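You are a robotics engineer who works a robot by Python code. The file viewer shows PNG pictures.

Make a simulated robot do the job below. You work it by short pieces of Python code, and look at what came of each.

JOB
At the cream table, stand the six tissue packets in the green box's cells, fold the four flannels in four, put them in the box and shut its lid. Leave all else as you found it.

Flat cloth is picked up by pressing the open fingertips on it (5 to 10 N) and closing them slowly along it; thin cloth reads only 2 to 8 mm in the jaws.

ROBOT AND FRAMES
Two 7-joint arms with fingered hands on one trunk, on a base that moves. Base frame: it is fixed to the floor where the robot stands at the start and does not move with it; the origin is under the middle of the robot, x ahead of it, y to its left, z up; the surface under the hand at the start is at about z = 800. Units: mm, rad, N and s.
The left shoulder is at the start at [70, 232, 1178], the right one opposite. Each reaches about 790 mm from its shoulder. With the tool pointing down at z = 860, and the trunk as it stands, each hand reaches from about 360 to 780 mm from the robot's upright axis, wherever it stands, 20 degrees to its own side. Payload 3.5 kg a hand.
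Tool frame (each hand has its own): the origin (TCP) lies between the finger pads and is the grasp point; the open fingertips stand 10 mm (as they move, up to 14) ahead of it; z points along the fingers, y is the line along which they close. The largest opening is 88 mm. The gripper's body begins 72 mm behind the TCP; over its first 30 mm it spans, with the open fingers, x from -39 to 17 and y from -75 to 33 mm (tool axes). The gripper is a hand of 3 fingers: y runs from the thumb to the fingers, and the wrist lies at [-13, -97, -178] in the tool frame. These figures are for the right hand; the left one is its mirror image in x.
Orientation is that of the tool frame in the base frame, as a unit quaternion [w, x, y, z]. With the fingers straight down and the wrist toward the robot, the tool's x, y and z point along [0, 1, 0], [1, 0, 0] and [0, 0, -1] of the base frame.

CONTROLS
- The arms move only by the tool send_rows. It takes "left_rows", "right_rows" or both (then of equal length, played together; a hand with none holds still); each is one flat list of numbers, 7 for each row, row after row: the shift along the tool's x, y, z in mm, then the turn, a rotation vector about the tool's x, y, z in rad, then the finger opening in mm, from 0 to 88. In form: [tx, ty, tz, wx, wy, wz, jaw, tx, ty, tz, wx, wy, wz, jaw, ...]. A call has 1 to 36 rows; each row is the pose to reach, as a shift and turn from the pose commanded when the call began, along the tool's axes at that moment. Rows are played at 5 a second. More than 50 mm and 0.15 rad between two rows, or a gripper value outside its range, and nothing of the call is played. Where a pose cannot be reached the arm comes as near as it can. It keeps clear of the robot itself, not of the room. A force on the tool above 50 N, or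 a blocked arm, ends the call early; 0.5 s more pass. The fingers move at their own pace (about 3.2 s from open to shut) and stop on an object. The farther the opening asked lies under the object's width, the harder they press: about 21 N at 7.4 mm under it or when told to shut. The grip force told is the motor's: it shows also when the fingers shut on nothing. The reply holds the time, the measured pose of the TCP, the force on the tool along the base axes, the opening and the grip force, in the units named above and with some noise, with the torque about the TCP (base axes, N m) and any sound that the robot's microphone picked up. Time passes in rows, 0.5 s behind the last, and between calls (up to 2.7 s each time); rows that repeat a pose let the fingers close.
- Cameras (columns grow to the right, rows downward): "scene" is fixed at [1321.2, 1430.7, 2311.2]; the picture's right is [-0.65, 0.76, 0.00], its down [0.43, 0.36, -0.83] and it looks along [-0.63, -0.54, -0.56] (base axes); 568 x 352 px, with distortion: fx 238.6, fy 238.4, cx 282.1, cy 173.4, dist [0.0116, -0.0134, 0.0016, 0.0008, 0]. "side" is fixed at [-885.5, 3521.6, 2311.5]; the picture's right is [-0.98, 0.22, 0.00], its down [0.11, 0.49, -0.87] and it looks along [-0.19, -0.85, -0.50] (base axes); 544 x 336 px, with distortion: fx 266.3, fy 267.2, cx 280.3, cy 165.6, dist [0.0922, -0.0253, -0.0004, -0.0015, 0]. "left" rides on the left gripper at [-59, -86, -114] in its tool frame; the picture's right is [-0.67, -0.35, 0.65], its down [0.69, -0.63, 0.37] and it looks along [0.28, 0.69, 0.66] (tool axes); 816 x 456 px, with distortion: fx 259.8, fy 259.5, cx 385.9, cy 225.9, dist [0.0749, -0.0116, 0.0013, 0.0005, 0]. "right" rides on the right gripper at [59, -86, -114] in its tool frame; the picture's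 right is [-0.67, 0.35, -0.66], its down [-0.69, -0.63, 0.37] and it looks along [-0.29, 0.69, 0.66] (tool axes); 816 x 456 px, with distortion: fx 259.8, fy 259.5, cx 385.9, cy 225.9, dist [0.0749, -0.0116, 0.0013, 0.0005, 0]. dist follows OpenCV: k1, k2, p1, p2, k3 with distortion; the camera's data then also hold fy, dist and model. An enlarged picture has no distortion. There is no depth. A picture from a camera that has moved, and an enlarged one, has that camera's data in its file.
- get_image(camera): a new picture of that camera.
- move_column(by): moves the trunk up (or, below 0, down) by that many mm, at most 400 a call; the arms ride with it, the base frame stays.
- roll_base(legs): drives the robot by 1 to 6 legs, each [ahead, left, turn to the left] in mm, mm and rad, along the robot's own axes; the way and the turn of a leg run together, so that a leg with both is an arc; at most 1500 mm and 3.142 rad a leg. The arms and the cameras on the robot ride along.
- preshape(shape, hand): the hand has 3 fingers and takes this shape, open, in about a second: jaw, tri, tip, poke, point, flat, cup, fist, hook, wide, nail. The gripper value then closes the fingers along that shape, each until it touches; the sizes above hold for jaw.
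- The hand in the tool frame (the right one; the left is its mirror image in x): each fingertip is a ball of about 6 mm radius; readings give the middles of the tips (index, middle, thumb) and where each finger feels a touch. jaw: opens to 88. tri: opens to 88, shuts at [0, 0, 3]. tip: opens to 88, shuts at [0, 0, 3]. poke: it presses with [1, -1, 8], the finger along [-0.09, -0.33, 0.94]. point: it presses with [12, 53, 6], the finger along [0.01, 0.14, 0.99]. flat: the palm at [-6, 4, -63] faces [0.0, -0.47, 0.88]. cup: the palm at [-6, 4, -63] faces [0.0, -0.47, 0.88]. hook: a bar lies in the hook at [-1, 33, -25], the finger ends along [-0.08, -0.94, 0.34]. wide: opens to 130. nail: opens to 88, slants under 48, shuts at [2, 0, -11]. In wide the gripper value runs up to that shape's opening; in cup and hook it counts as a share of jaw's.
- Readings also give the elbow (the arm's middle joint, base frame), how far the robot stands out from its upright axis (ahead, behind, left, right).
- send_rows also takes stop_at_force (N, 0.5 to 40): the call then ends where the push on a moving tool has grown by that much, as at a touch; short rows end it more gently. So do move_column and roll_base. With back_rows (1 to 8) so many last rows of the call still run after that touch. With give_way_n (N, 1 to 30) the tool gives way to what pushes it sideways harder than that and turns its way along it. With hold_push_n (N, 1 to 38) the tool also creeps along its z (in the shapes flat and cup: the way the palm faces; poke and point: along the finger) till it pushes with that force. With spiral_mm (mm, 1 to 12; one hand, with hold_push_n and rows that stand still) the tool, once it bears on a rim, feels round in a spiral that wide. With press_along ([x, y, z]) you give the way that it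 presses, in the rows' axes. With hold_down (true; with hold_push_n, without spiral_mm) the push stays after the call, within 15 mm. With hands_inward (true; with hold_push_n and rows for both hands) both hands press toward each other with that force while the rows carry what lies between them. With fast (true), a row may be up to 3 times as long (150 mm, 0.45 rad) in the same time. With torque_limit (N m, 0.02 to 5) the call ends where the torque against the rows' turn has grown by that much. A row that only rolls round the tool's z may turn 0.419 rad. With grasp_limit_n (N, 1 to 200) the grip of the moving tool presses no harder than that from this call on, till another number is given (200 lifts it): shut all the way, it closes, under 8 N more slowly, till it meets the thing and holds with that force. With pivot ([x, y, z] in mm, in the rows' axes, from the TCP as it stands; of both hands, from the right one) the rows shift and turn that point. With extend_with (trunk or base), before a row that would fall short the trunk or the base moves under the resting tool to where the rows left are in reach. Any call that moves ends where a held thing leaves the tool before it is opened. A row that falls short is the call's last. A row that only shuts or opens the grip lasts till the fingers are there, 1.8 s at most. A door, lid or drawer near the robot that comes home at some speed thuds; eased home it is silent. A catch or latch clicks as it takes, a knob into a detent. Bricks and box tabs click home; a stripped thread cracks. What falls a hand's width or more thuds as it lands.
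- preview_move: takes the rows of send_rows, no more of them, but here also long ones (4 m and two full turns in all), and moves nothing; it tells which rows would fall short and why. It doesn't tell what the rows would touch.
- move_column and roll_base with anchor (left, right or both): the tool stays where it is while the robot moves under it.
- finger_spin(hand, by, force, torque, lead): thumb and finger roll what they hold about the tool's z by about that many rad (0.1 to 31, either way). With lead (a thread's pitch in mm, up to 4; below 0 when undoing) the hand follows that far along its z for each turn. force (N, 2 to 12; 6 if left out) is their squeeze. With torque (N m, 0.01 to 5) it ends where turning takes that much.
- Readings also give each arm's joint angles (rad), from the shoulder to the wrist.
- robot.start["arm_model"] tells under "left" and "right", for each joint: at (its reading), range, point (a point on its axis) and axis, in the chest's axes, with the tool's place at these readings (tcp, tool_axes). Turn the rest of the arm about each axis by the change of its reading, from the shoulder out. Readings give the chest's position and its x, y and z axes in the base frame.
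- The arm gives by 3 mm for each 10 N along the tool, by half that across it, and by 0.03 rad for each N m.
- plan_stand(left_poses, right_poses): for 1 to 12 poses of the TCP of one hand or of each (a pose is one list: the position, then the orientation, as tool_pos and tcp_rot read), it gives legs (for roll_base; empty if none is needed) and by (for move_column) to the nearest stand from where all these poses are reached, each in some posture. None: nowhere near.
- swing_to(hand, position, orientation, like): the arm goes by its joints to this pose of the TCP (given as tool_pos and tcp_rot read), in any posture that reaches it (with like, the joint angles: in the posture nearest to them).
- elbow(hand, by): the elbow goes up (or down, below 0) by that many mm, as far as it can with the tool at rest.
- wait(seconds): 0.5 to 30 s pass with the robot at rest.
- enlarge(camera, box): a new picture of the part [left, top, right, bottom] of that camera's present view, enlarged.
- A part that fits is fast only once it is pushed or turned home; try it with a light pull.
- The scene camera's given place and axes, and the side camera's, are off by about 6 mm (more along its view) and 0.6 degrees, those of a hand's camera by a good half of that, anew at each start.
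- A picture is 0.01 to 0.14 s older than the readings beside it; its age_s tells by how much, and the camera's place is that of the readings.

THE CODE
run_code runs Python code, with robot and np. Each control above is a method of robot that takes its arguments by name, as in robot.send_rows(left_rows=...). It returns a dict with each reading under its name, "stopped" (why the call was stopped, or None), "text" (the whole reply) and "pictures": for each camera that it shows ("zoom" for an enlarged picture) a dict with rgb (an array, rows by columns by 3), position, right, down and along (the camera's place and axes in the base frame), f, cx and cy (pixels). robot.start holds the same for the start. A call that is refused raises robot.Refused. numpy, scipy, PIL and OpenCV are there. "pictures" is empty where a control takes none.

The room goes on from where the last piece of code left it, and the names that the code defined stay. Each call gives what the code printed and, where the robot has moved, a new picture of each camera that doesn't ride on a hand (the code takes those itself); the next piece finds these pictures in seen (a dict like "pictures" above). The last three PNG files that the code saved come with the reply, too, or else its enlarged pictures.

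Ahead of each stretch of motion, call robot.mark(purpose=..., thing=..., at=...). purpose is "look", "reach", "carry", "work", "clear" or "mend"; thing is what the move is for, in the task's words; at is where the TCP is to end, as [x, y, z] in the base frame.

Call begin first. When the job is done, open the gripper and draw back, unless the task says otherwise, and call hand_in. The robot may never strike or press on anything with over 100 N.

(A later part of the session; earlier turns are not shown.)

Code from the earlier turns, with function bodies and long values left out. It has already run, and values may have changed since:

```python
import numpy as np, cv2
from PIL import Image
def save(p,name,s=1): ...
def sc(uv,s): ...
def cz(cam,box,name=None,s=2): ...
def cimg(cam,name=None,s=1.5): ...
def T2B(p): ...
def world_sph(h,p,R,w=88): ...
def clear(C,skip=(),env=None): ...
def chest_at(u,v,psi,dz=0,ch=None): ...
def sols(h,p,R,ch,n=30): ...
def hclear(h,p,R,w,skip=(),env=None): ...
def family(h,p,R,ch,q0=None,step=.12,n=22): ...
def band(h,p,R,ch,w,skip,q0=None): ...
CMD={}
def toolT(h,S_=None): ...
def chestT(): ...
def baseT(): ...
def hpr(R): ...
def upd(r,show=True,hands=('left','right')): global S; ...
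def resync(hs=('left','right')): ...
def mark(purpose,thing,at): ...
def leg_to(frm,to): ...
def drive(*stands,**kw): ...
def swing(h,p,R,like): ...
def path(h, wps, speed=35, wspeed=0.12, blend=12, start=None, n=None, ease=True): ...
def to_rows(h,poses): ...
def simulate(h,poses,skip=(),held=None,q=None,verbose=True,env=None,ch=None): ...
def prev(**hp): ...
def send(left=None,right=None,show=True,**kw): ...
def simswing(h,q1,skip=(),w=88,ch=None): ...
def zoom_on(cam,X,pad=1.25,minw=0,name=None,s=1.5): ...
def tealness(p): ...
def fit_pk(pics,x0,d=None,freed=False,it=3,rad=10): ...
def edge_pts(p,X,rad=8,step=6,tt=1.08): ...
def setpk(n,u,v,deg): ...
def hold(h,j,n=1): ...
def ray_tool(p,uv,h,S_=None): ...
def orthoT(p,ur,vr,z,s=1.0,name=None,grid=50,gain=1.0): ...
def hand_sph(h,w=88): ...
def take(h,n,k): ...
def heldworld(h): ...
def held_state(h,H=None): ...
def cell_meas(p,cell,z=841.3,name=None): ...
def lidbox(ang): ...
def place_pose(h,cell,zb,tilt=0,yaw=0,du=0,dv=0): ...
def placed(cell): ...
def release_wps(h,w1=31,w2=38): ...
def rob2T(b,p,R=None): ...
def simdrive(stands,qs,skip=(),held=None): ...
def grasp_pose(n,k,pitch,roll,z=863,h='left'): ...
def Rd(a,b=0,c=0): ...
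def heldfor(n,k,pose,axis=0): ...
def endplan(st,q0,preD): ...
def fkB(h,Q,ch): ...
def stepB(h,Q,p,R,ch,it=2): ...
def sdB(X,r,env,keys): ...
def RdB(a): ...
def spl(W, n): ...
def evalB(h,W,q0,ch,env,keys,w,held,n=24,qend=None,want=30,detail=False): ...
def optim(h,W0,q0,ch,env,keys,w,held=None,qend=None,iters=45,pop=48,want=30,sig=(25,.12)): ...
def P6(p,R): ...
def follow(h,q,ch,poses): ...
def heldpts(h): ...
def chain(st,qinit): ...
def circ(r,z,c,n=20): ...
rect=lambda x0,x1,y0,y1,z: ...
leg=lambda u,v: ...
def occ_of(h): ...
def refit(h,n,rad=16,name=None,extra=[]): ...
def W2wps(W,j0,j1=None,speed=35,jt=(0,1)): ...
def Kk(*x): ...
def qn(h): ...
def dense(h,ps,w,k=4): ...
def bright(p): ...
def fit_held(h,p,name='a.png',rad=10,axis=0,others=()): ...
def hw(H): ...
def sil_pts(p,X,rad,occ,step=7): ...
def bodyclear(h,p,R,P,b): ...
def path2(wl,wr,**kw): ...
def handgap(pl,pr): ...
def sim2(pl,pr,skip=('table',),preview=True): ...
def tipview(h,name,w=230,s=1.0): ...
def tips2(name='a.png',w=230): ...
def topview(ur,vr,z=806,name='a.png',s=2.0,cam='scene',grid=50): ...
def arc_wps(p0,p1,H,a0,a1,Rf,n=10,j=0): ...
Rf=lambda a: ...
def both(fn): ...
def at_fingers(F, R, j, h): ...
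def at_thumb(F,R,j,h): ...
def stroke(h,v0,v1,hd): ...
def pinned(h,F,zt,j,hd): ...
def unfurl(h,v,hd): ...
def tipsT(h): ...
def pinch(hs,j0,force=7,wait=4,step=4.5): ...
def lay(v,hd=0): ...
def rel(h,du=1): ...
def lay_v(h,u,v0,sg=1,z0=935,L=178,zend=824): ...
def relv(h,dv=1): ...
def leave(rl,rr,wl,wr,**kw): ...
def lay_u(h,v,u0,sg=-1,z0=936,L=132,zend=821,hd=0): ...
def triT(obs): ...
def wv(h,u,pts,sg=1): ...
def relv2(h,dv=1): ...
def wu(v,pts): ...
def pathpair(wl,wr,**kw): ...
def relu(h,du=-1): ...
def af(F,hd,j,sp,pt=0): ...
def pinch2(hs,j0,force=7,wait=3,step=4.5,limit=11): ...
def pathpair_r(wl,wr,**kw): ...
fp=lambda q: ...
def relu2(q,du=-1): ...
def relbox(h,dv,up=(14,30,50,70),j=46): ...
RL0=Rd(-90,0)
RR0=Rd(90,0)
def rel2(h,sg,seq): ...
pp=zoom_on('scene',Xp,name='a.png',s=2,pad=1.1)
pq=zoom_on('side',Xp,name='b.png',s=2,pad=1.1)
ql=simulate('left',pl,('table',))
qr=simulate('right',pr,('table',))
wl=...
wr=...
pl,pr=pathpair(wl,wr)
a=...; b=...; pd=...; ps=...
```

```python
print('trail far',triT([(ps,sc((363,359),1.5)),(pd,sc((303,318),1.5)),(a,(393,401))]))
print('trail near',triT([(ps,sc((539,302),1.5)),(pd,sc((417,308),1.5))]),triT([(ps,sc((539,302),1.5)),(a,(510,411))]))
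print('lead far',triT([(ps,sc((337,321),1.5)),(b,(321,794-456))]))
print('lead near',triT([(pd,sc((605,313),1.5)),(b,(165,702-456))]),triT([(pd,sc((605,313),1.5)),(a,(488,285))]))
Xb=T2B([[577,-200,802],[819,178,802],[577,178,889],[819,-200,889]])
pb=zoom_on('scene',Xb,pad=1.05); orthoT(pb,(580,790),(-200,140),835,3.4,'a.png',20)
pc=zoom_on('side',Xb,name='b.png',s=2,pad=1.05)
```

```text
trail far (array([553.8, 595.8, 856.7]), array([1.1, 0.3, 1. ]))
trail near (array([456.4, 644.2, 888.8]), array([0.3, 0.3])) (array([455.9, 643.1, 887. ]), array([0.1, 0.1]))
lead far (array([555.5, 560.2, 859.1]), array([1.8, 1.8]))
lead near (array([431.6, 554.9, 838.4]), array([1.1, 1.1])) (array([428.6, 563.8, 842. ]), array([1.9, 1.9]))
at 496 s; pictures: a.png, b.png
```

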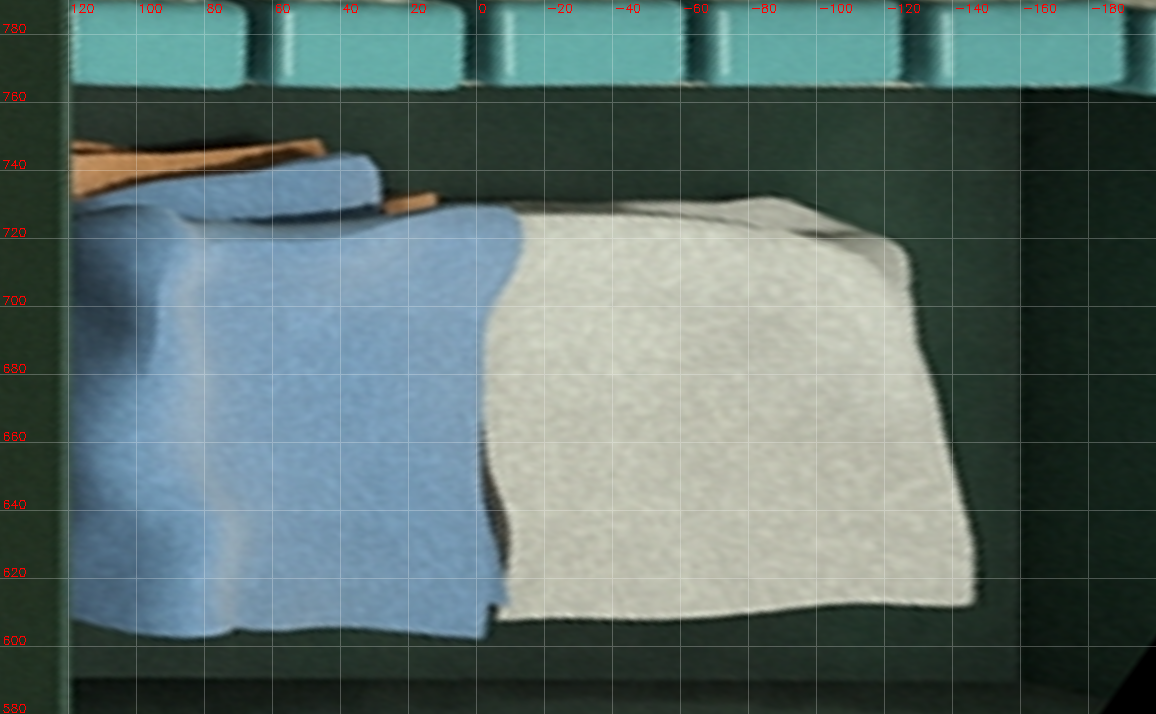

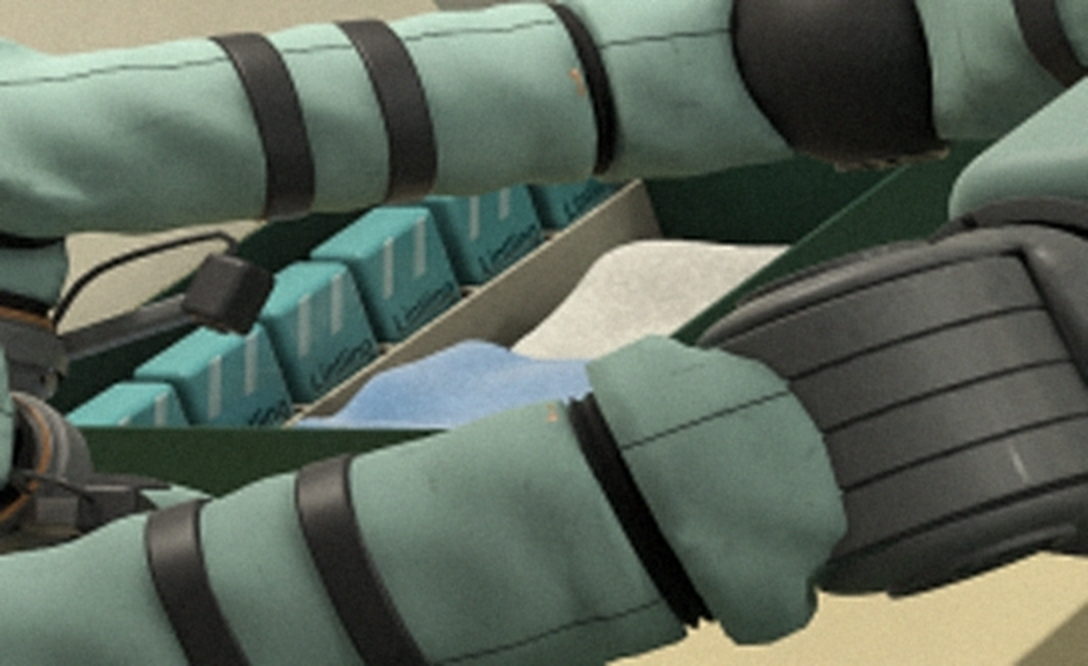

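```python
ptsA2=[(-10,990,2,22),(-14,946,8,12),(-30,928,12,10),(-52,909,16,10),(-74,889,20,10),(-94,869,24,9),(-108,855,27,6),(-115,852,28,4)]
for bv in (-40,-60):
    dv=-10-bv
    wl=[(np.array([448,518+dv+5,1000]),RL0,0,28),(np.array([448,518+dv,1034]),RL0,0,24)]
    wr=[(np.array([525.5,518+dv+5,1000]),RR0,0,28),(np.array([525.5,518+dv,1034]),RR0,0,24)]
    pl,pr=pathpair(wl,wr)
    ql=simulate('left',pl,('table',)); qr=simulate('right',pr,('table',))
    simdrive([(148,bv,0)],{'left':ql,'right':qr})
    ch=chest_at(148,bv,0); P={}
    for h,u,q in (('left',628,ql),('right',705.5,qr)):
        st=(np.array([u,-10,1034.]),Rd(-90 if h=='left' else 90,0),0)
        P[h]=path(h,wv(h,u,ptsA2,-1),start=st)
        simulate(h,P[h],('table',),q=q,ch=ch)
        e=P[h][-1]; print('  open',clear(world_sph(h,e[0],e[1],38),('table',)))
    print(handgap(P['left'],P['right']))
```

```text
sim left: n=5 hand (376.8, 'bl', 10, 1) arm (540.4, 'bl', 10, 0) held (1000000000.0,) ikerr 0.0 margin 0.62 q [ 1.5   0.84 -1.04  1.65  2.24 -1.37 -0.1 ] el [ 311.  886. 1165.]
sim right: n=5 hand (339.4, 'bl', 20, 0) arm (287.0, 'bf', 6, 0) held (1000000000.0,) ikerr 0.0 margin 0.69 q [ 1.52  0.47 -0.86  1.11  2.17 -1.61 -0.22] el [ 336.  259. 1141.]
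left (135.5, 'bf', 0, [99.6, 108.8, -0.0])
right (135.6, 'bl', 1, [99.6, 108.8, -0.0])
body (47.0, 'table', 2, [148.0, -40.0, 0.0])
sim left: n=24 hand (20.2, 'br', 7, 23) arm (133.7, 'bf', 10, 23) held (1000000000.0,) ikerr 0.0 margin 0.6 q [ 1.55  0.2  -1.4   1.09  1.95 -1.47  0.04] el [ 512.  138. 1111.]
  open (20.2, 'br', 7)
sim right: n=24 hand (7.5, 'br', 18, 23) arm (74.4, 'br', 10, 20) held (1000000000.0,) ikerr 0.0 margin 0.55 q [ 0.92  0.51 -0.54  1.03  2.31 -1.45 -0.99] el [ 446. -373.  985.]
  open (7.5, 'br', 18)
22
sim left: n=5 hand (382.9, 'bf', 10, 0) arm (544.1, 'bf', 10, 0) held (1000000000.0,) ikerr 0.0 margin 0.59 q [ 1.48  0.9  -1.03  1.68  2.27 -1.38 -0.13] el [ 304.  901. 1165.]
sim right: n=5 hand (342.7, 'bf', 20, 0) arm (288.9, 'bf', 6, 0) held (1000000000.0,) ikerr 0.0 margin 0.71 q [ 1.55  0.42 -0.87  1.06  2.16 -1.6  -0.22] el [ 338.  277. 1143.]
left (135.5, 'bf', 0, [99.6, 94.2, -0.0])
right (135.5, 'bl', 0, [99.6, 94.2, -0.0])
body (47.0, 'table', 2, [148.0, -60.0, 0.0])
sim left: n=24 hand (20.2, 'br', 7, 23) arm (133.8, 'bf', 10, 23) held (1000000000.0,) ikerr 0.0 margin 0.61 q [ 1.53  0.27 -1.4   1.17  1.94 -1.47  0.05] el [ 516.  140. 1110.]
  open (20.2, 'br', 7)
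sim right: n=24 hand (7.5, 'br', 18, 23) arm (75.0, 'br', 10, 20) held (1000000000.0,) ikerr 0.0 margin 0.58 q [ 0.93  0.48 -0.55  1.03  2.28 -1.41 -0.98] el [ 449. -382.  984.]
  open (7.5, 'br', 18)
22
at 496 s; pictures: none, as the robot has not moved
```

```python
print(world_sph('right',np.zeros(3),np.eye(3),10)[12:].round())
for v,z,pt in ((-115,852,28),(-115,853,25),(-112,854,25),(-115,853,22)):
    w=wv('right',705.5,[(v,z,pt,1)],-1)[0]; print(v,z,pt,clear(world_sph('right',w[0],w[1],38),('table',)))
bv=-55; dv=45
wl=[(np.array([448,518+dv+4,1000]),RL0,0,28),(np.array([448,518+dv,1032]),RL0,0,24)]
wr=[(np.array([525.5,518+dv+4,1000]),RR0,0,28),(np.array([525.5,518+dv,1032]),RR0,0,24)]
pl,pr=pathpair(wl,wr)
mark('carry','pink flannel',[667,-115,853])
if sim2(pl,pr):
    send(left=pl,right=pr)
    drive((149,bv,0))
    for h in ('left','right'): CMD[h][2]=0
    X=T2B([[590,-130,802],[770,90,802],[590,90,1045],[770,-130,1045],[590,-130,1045],[770,90,1045]])
    ps=zoom_on('scene',X,name='a.png',s=1.5,pad=1.1); pd=zoom_on('side',X,name='b.png',s=1.5,pad=1.1)
    a=cimg('left'); b=cimg('right'); Image.fromarray(np.vstack([bright(a)['rgb'],bright(b)['rgb']])).save('c.png')
```

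```text
[[ -14.   22.  -68.   13.]
 [   0.  -26.  -19.    8.]
 [   0.  -31.  -45.   13.]
 [   0.  -28.  -72.   18.]
 [ -10.    0.  -85.   27.]
 [ -12.  -25. -100.   32.]
 [ -13.  -55. -122.   42.]
 [ -13.  -78. -152.   45.]
 [ -13.  -97. -178.   50.]
 [  59.  -92. -120.   25.]
 [  30.  -95. -145.   18.]]
-115 852 28 (7.5, 'br', 18)
-115 853 25 (11.9, 'br', 18)
-112 854 25 (12.0, 'br', 18)
-115 853 22 (15.7, 'br', 18)
sim left: n=4 hand (382.4, 'bl', 10, 0) arm (544.4, 'bl', 10, 0) held (1000000000.0,) ikerr 0.0 margin 0.6 q [ 1.48  0.88 -1.04  1.67  2.26 -1.37 -0.13] el [ 306.  897. 1163.]
sim right: n=4 hand (344.2, 'bl', 20, 0) arm (289.7, 'bf', 6, 0) held (1000000000.0,) ikerr 0.0 margin 0.71 q [ 1.54  0.43 -0.86  1.07  2.16 -1.6  -0.22] el [ 337.  272. 1141.]
hand gap 22
['every row is in reach']
t 497.6 stopped: None | base [-32.822 518.25   -0.003] chest z 1155.8
   left joints allow a turn about the tool's z of : [0.873, -2.793]
   right joints allow a turn about the tool's z of : [1.396, -0.524]
  left [ 449.4  562.4 1030.9] [-89.9  -0.2  -0.3] w 9.0 gf 21.2 F [ 2.6  0.1 -1.4] q [ 1.48  0.88 -1.03  1.68  2.26 -1.38 -0.12] el [ 304.  896. 1165.]
  right [ 526.6  562.6 1031.3] [89.9 -0.2 -0.1] w 9.5 gf 20.7 F [-1.6  0.2 -0.8] q [ 1.54  0.43 -0.86  1.08  2.15 -1.61 -0.21] el [ 335.  271. 1142.]
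   off target [ 1.4 -0.6 -1.1] [0.004 0.004 0.002]
   off target [ 1.1 -0.4 -0.7] [-0.004 -0.002 -0.002]
t 501.5 stopped: None | base [149.144 -43.669   0.008] chest z 1155.8
  left [ 633.9    4.4 1030.5] [-89.4  -0.2  -0.4] w 9.0 gf 21.0 F [ 2.2  0.9 -0.3] q [ 1.48  0.88 -1.03  1.68  2.26 -1.38 -0.12] el [ 485.  337. 1165.]
  right [ 711.3    5.5 1031.4] [90.4 -0.2 -0.1] w 9.5 gf 21.1 F [-1.1  0.6 -0.3] q [ 1.54  0.43 -0.86  1.08  2.15 -1.61 -0.21] el [ 523. -288. 1142.]
at 502 s; pictures: scene, side, a.png, b.png, c.png
```

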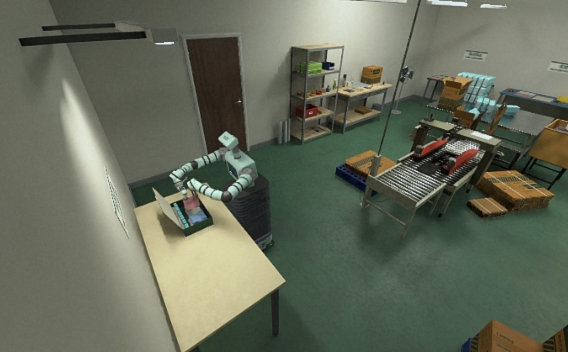

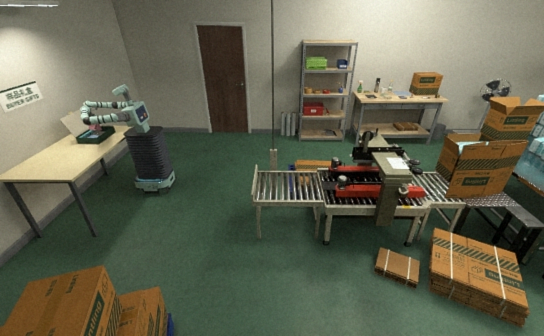

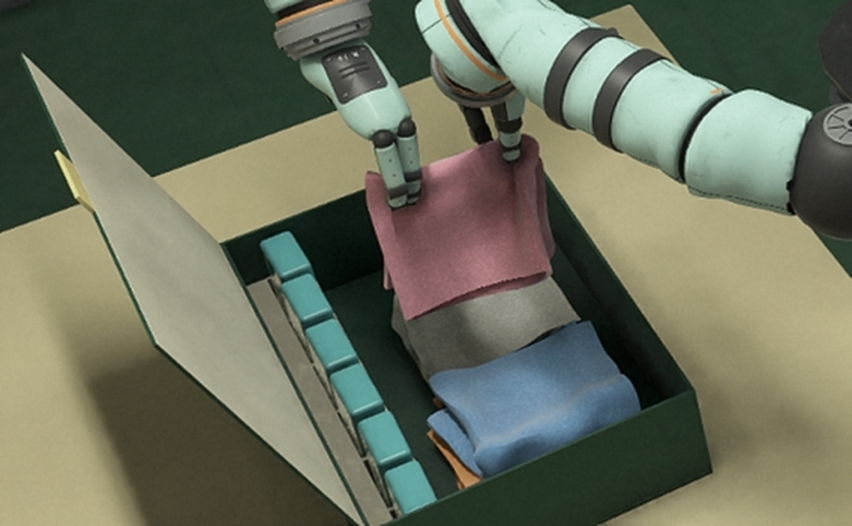

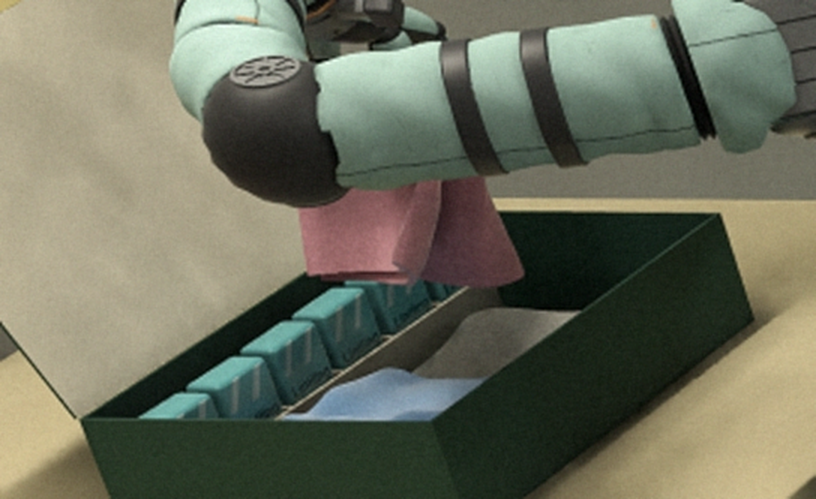

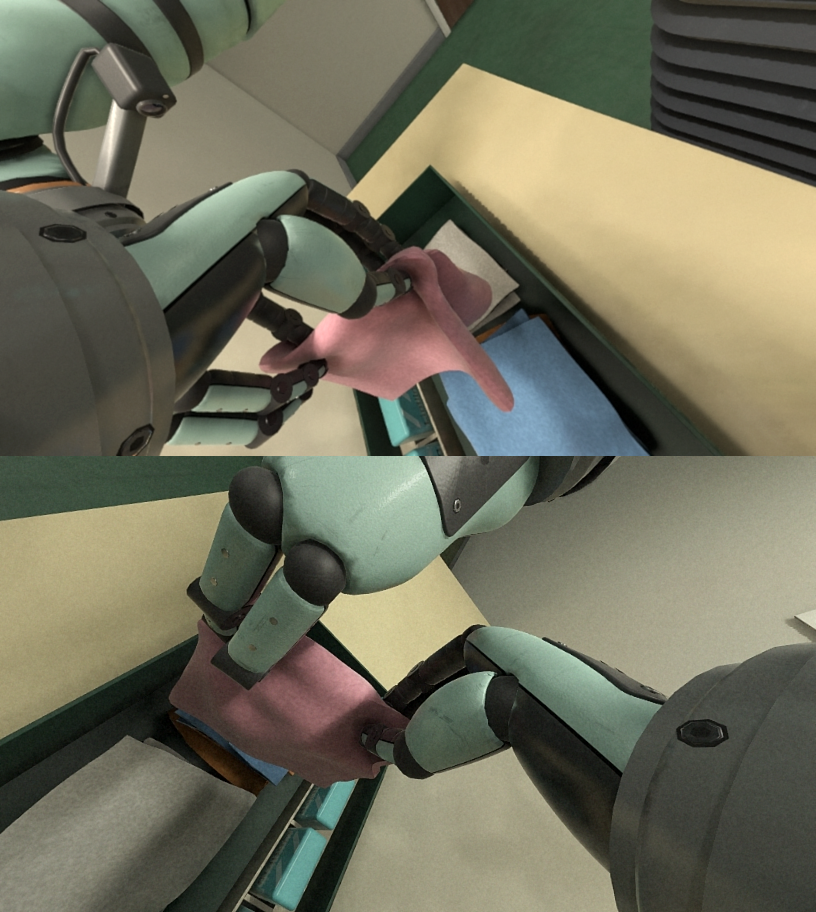

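```python
ptsA2=[(-10,990,6,20),(-18,946,14,12),(-35,928,17,10),(-56,909,19,10),(-77,889,21,10),(-97,869,23,9),(-111,856,24,6),(-117,853,24,4)]
PL,PR=pathpair(wv('left',629,ptsA2,-1),wv('right',706.5,ptsA2,-1))
print(len(PL),[p[0].round().tolist() for p in PL])
k=int(np.argmin([abs(p[0][2]-908) for p in PL]))+1
if sim2(PL,PR):
    send(left=PL[:k],right=PR[:k])
    X=T2B([[590,-150,802],[770,60,802],[590,60,925],[770,-150,925],[590,-150,925],[770,60,925]])
    ps=zoom_on('scene',X,name='a.png',s=1.5,pad=1.1)
    a=cimg('left'); b=cimg('right'); save(bright(a),'b.png',1.4); save(bright(b),'c.png',1.4)
```

```text
24 [[633.0, 1.0, 1022.0], [631.0, -5.0, 1004.0], [629.0, -10.0, 988.0], [629.0, -13.0, 976.0], [629.0, -15.0, 965.0], [629.0, -17.0, 953.0], [629.0, -21.0, 944.0], [629.0, -27.0, 936.0], [629.0, -34.0, 930.0], [629.0, -41.0, 923.0], [629.0, -48.0, 916.0], [629.0, -55.0, 910.0], [629.0, -62.0, 903.0], [629.0, -69.0, 897.0], [629.0, -76.0, 890.0], [629.0, -82.0, 884.0], [629.0, -88.0, 878.0], [629.0, -94.0, 872.0], [629.0, -99.0, 867.0], [629.0, -104.0, 863.0], [629.0, -108.0, 859.0], [629.0, -112.0, 856.0], [629.0, -115.0, 854.0], [629.0, -117.0, 853.0]]
sim left: n=24 hand (23.5, 'br', 7, 23) arm (133.9, 'bf', 10, 23) held (1000000000.0,) ikerr 0.0 margin 0.63 q [ 1.53  0.23 -1.37  1.13  1.92 -1.41  0.01] el [ 514.  151. 1106.]
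sim right: n=24 hand (13.1, 'br', 15, 23) arm (79.0, 'br', 10, 20) held (1000000000.0,) ikerr 0.0 margin 0.61 q [ 0.92  0.54 -0.56  1.08  2.25 -1.44 -0.92] el [ 450. -377.  990.]
hand gap 21
['every row is in reach']
t 505.7 stopped: None | base [149.144 -43.669   0.008] chest z 1155.8
   left joints allow a turn about the tool's z of : [1.222, -2.269]
   right joints allow a turn about the tool's z of : [1.396, -0.873]
  left [628.9 -55.2 909.9] [-90.1 -19.    0.1] w 7.7 gf 20.9 F [ 2.4  0.7 -0.4] q [ 1.52  0.53 -1.3   1.47  1.99 -1.43  0.05] el [ 516.  239. 1135.]
  right [706.5 -55.1 910.6] [90.  18.7  0.1] w 8.4 gf 20.9 F [-0.5  0.9  1.6] q [ 1.07  0.51 -0.66  1.22  2.12 -1.37 -0.64] el [ 474. -357. 1021.]
   off target [-0.1 -0.3 -0.1] [ 0.002 -0.001 -0.002]
   off target [ 0.  -0.2  0.6] [-0.003  0.002  0.001]
at 506 s; pictures: scene, side, a.png, b.png, c.png
```

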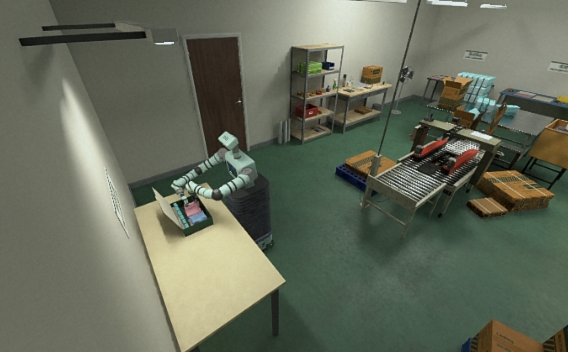

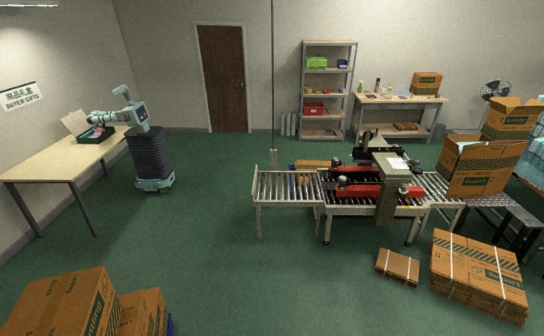

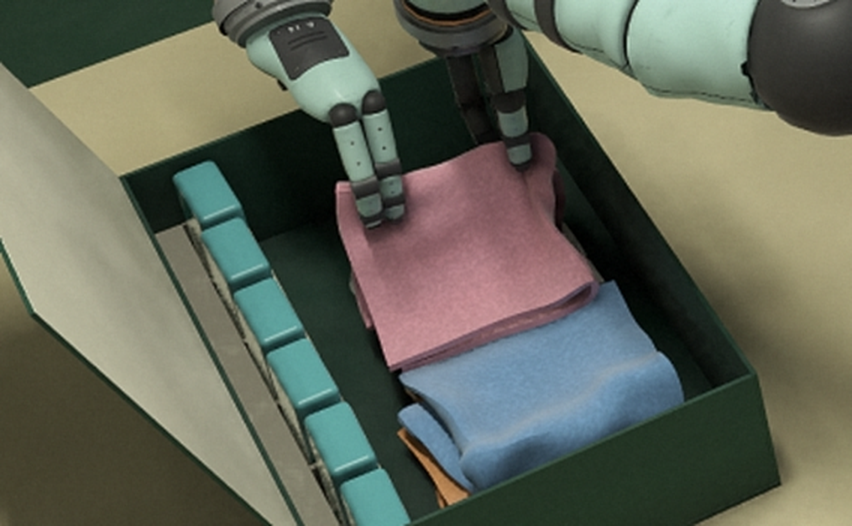

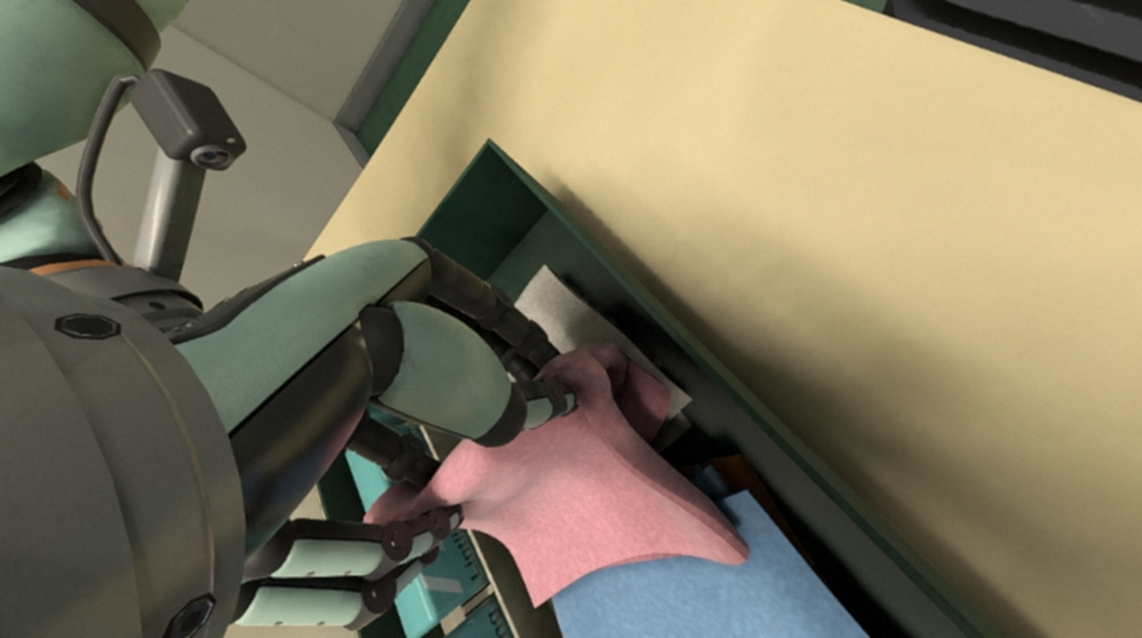

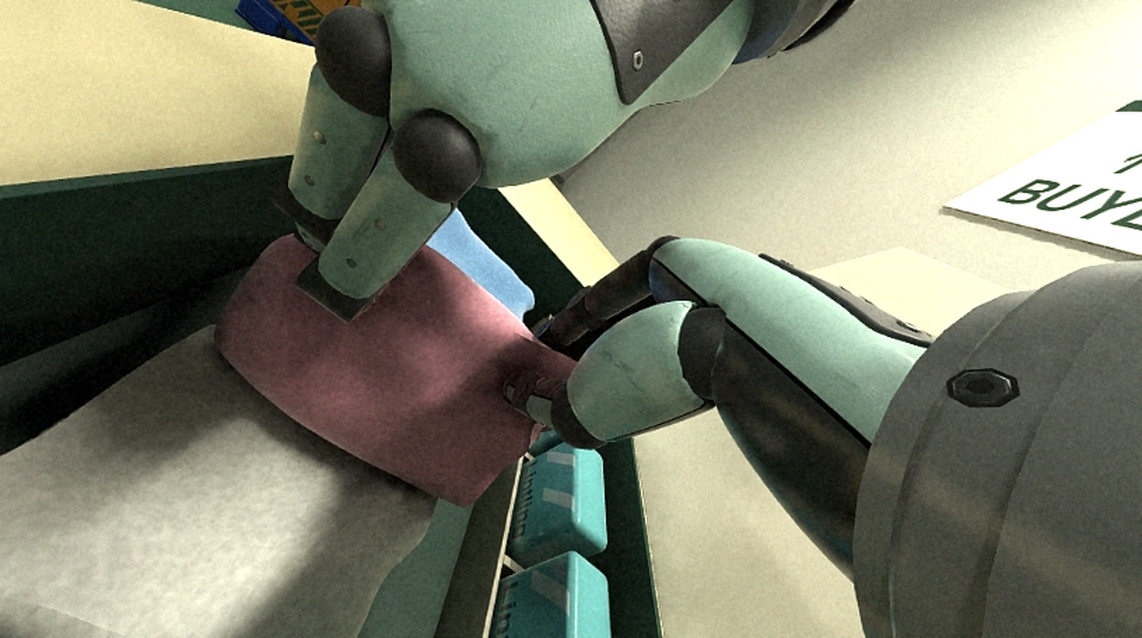

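```python
print('lead far',triT([(ps,sc((370,330),1.5)),(b,sc((468,504),1.4))]),'trail far',triT([(ps,sc((388,368),1.5)),(a,sc((535,605),1.4))]))
send(left=PL[k:],right=PR[k:])
ps=zoom_on('scene',X,name='a.png',s=1.5,pad=1.1)
a=cimg('left'); b=cimg('right'); save(bright(a),'b.png',1.4); save(bright(b),'c.png',1.4)
print(tipsT('left'),tipsT('right'))
```

```text
lead far (array([738.8, -53. , 832.1]), array([6.5, 6.5])) trail far (array([738.5,   9.9, 850.5]), array([0.2, 0.2]))
t 508.5 stopped: None | base [149.122 -43.572   0.008] chest z 1155.8
   left joints allow a turn about the tool's z of : [0.524, -1.92]
   right joints allow a turn about the tool's z of : [1.396, -0.698]
  left [ 629.3 -118.   853.2] [-90.  -23.8   0. ] w 7.6 gf 21.3 F [ 1.7  1.5 -0.3] q [ 1.52  0.24 -1.36  1.15  1.91 -1.42  0.02] el [ 512.  154. 1106.]
  right [ 706.8 -118.1  853.1] [90.  24.1 -0.1] w 8.3 gf 20.8 F [0.1 0.4 2.5] q [ 0.92  0.53 -0.55  1.1   2.24 -1.44 -0.91] el [ 447. -379.  988.]
   off target [ 0.3 -1.   0.2] [-0.004 -0.    -0.001]
   off target [ 0.3 -1.1  0.1] [ 0.001 -0.002 -0.001]
[[ 626.2 -125.1  848.5]
 [ 638.1 -125.4  847.3]
 [ 629.4 -109.2  855.7]] [[ 704.6 -104.4  855.2]
 [ 716.9 -109.   853.9]
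 [ 705.6 -122.7  851.5]]
at 509 s; pictures: scene, side, a.png, b.png, c.png
```

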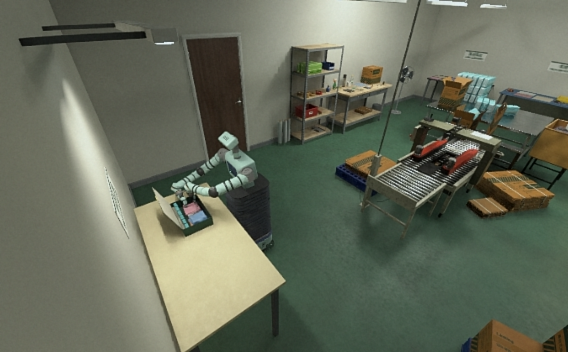

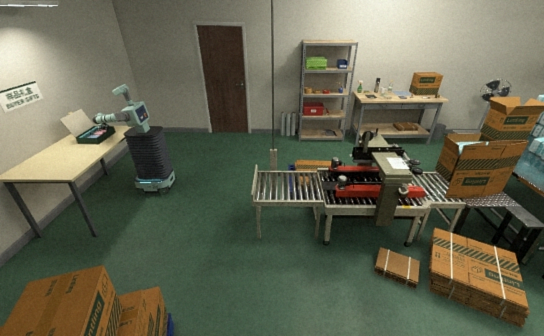

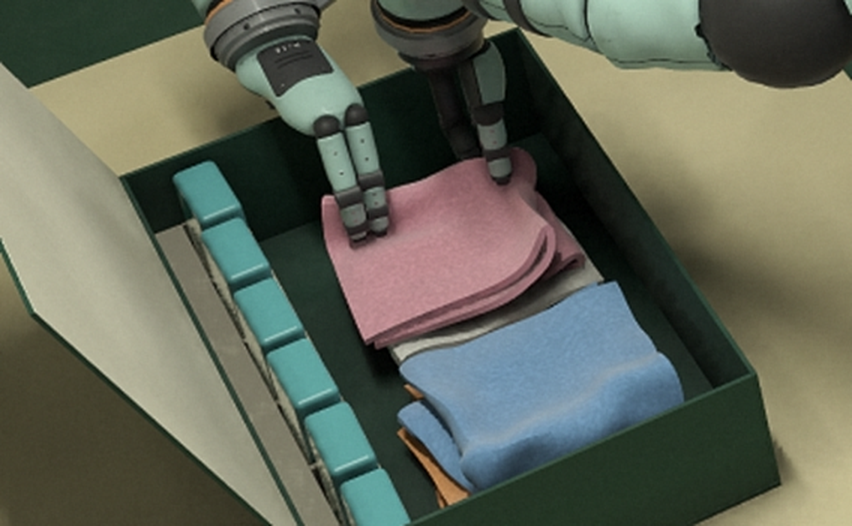

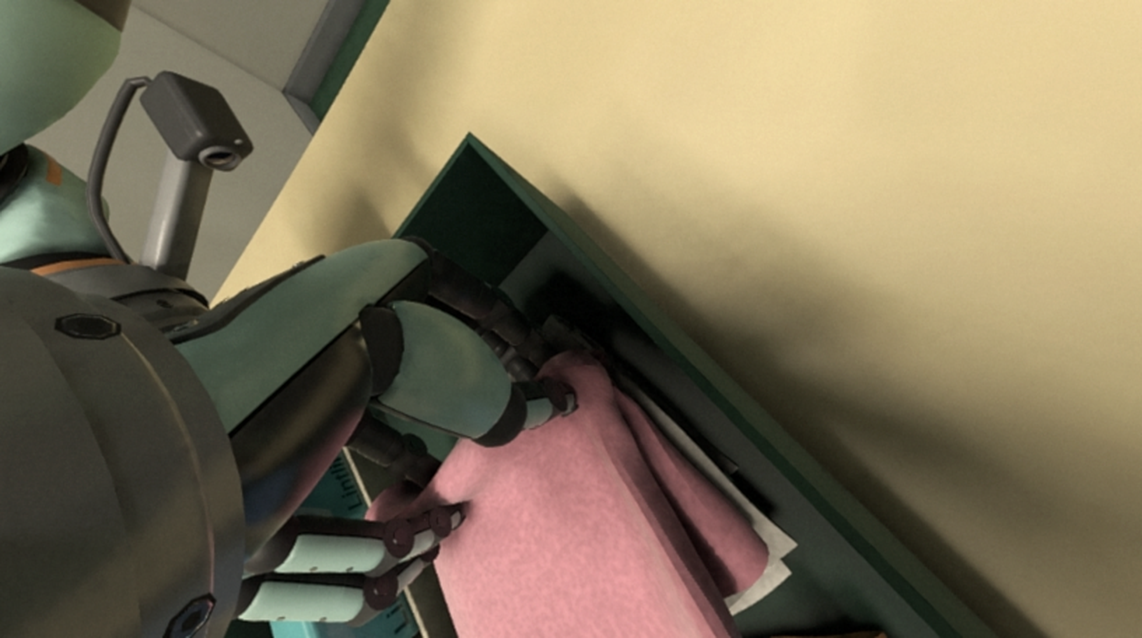

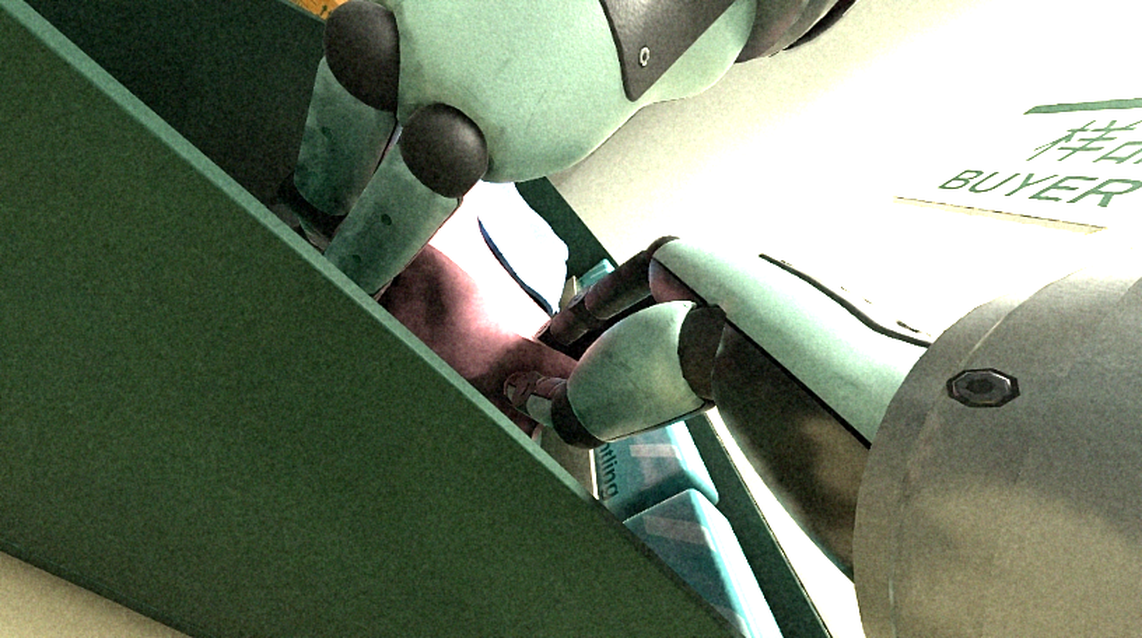

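```python
pz=zoom_on('scene',T2B([[600,-140,825],[750,0,825],[600,0,860],[750,-140,860]]),name='a.png',s=2,pad=1.0)
pzs=zoom_on('side',T2B([[600,-140,825],[750,0,825],[600,0,880],[750,-140,880]]),name='b.png',s=2,pad=1.0)
orthoT(pz,(590,770),(-170,20),840,4,'c.png',20)
```

```text
at 509 s; pictures: a.png, b.png, c.png
```

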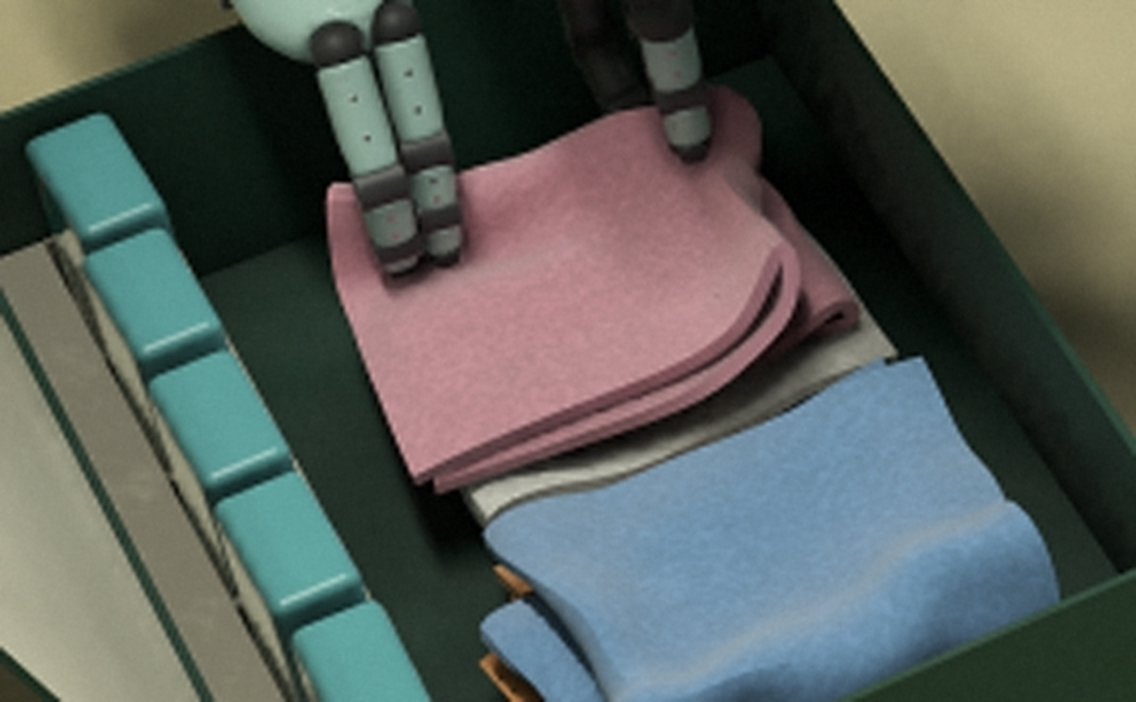

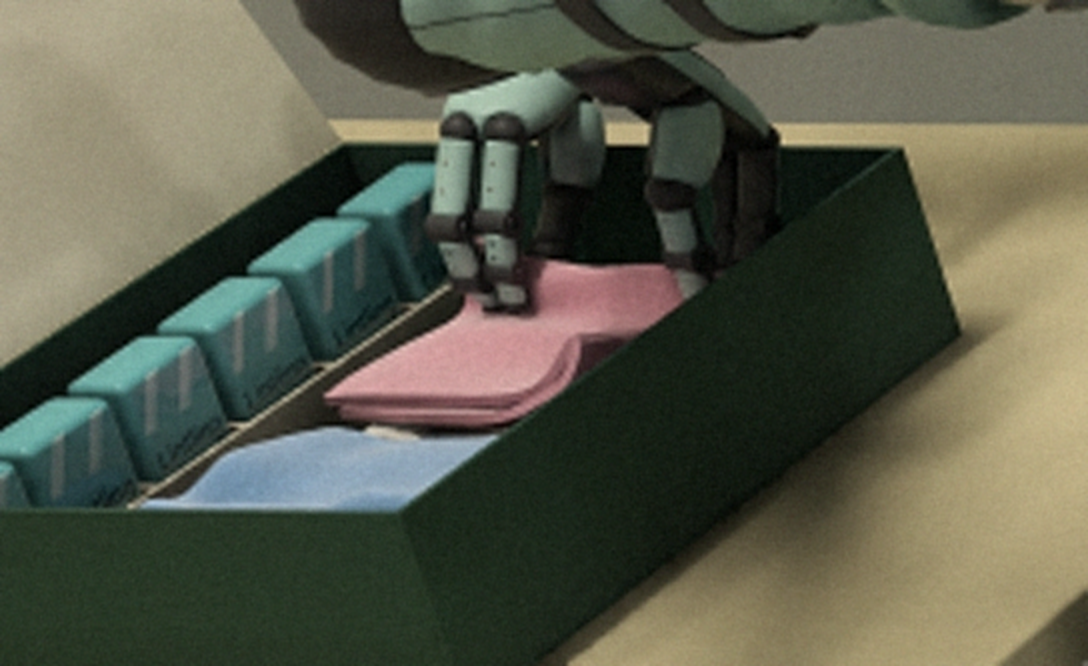

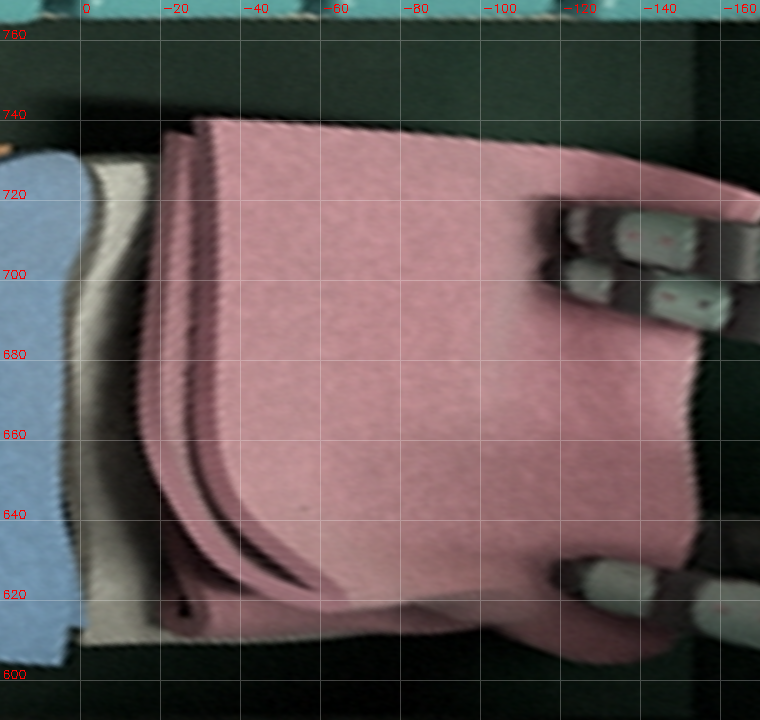

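```python
mark('clear','pink flannel',[668,-120,910])
seq=[(0,1,24,16),(0,2.5,23,24),(0,4,22,32),(-1,7,20,40),(-2,11,18,40),(-3,19,14,40),(-4,31,10,40),(-4,45,6,40),(-3,57,3,40)]
pl=rel2('left',-1,seq); pr=rel2('right',-1,seq)
if sim2(pl,pr):
    send(left=pl,right=pr)
    pz=zoom_on('scene',T2B([[600,-170,825],[750,20,825],[600,20,900],[750,-170,900]]),name='a.png',s=2,pad=1.0)
    pzs=zoom_on('side',T2B([[600,-140,825],[750,0,825],[600,0,900],[750,-140,900]]),name='b.png',s=2,pad=1.0)
    a=cimg('left'); b=cimg('right'); Image.fromarray(np.vstack([bright(a)['rgb'],bright(b)['rgb']])).save('c.png')
```

```text
sim left: n=9 hand (21.3, 'br', 5, 5) arm (134.6, 'bf', 10, 0) held (1000000000.0,) ikerr 0.0 margin 0.63 q [ 1.41  0.45 -1.17  1.41  1.9  -1.21 -0.1 ] el [ 513.  224. 1097.]
sim right: n=9 hand (13.7, 'br', 15, 0) arm (81.1, 'br', 10, 0) held (1000000000.0,) ikerr 0.0 margin 0.62 q [ 1.14  0.64 -0.75  1.26  2.09 -1.53 -0.48] el [ 482. -385. 1052.]
hand gap 22
['every row is in reach']
t 511.4 stopped: None | base [149.025 -43.594   0.008] chest z 1155.8
   left joints allow a turn about the tool's z of : [1.047, -2.269]
   right joints allow a turn about the tool's z of : [1.396, -1.047]
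  left [ 629.4 -119.9  910.1] [-89.9  -3.1   0. ] w 37.5 gf 0.0 F [ 0.1 -1.  -1.8] q [ 1.41  0.45 -1.17  1.42  1.9  -1.22 -0.08] el [ 511.  225. 1098.]
  right [ 707.3 -120.5  910.8] [89.9  2.8 -0.2] w 38.4 gf 0.0 F [-1.  -0.9 -1. ] q [ 1.14  0.65 -0.74  1.28  2.08 -1.53 -0.47] el [ 479. -387. 1053.]
   off target [0.4 0.1 0.1] [ 0.002 -0.     0.002]
   off target [ 0.8 -0.5  0.8] [-0.004 -0.003 -0.002]
at 511 s; pictures: scene, side, a.png, b.png, c.png
```

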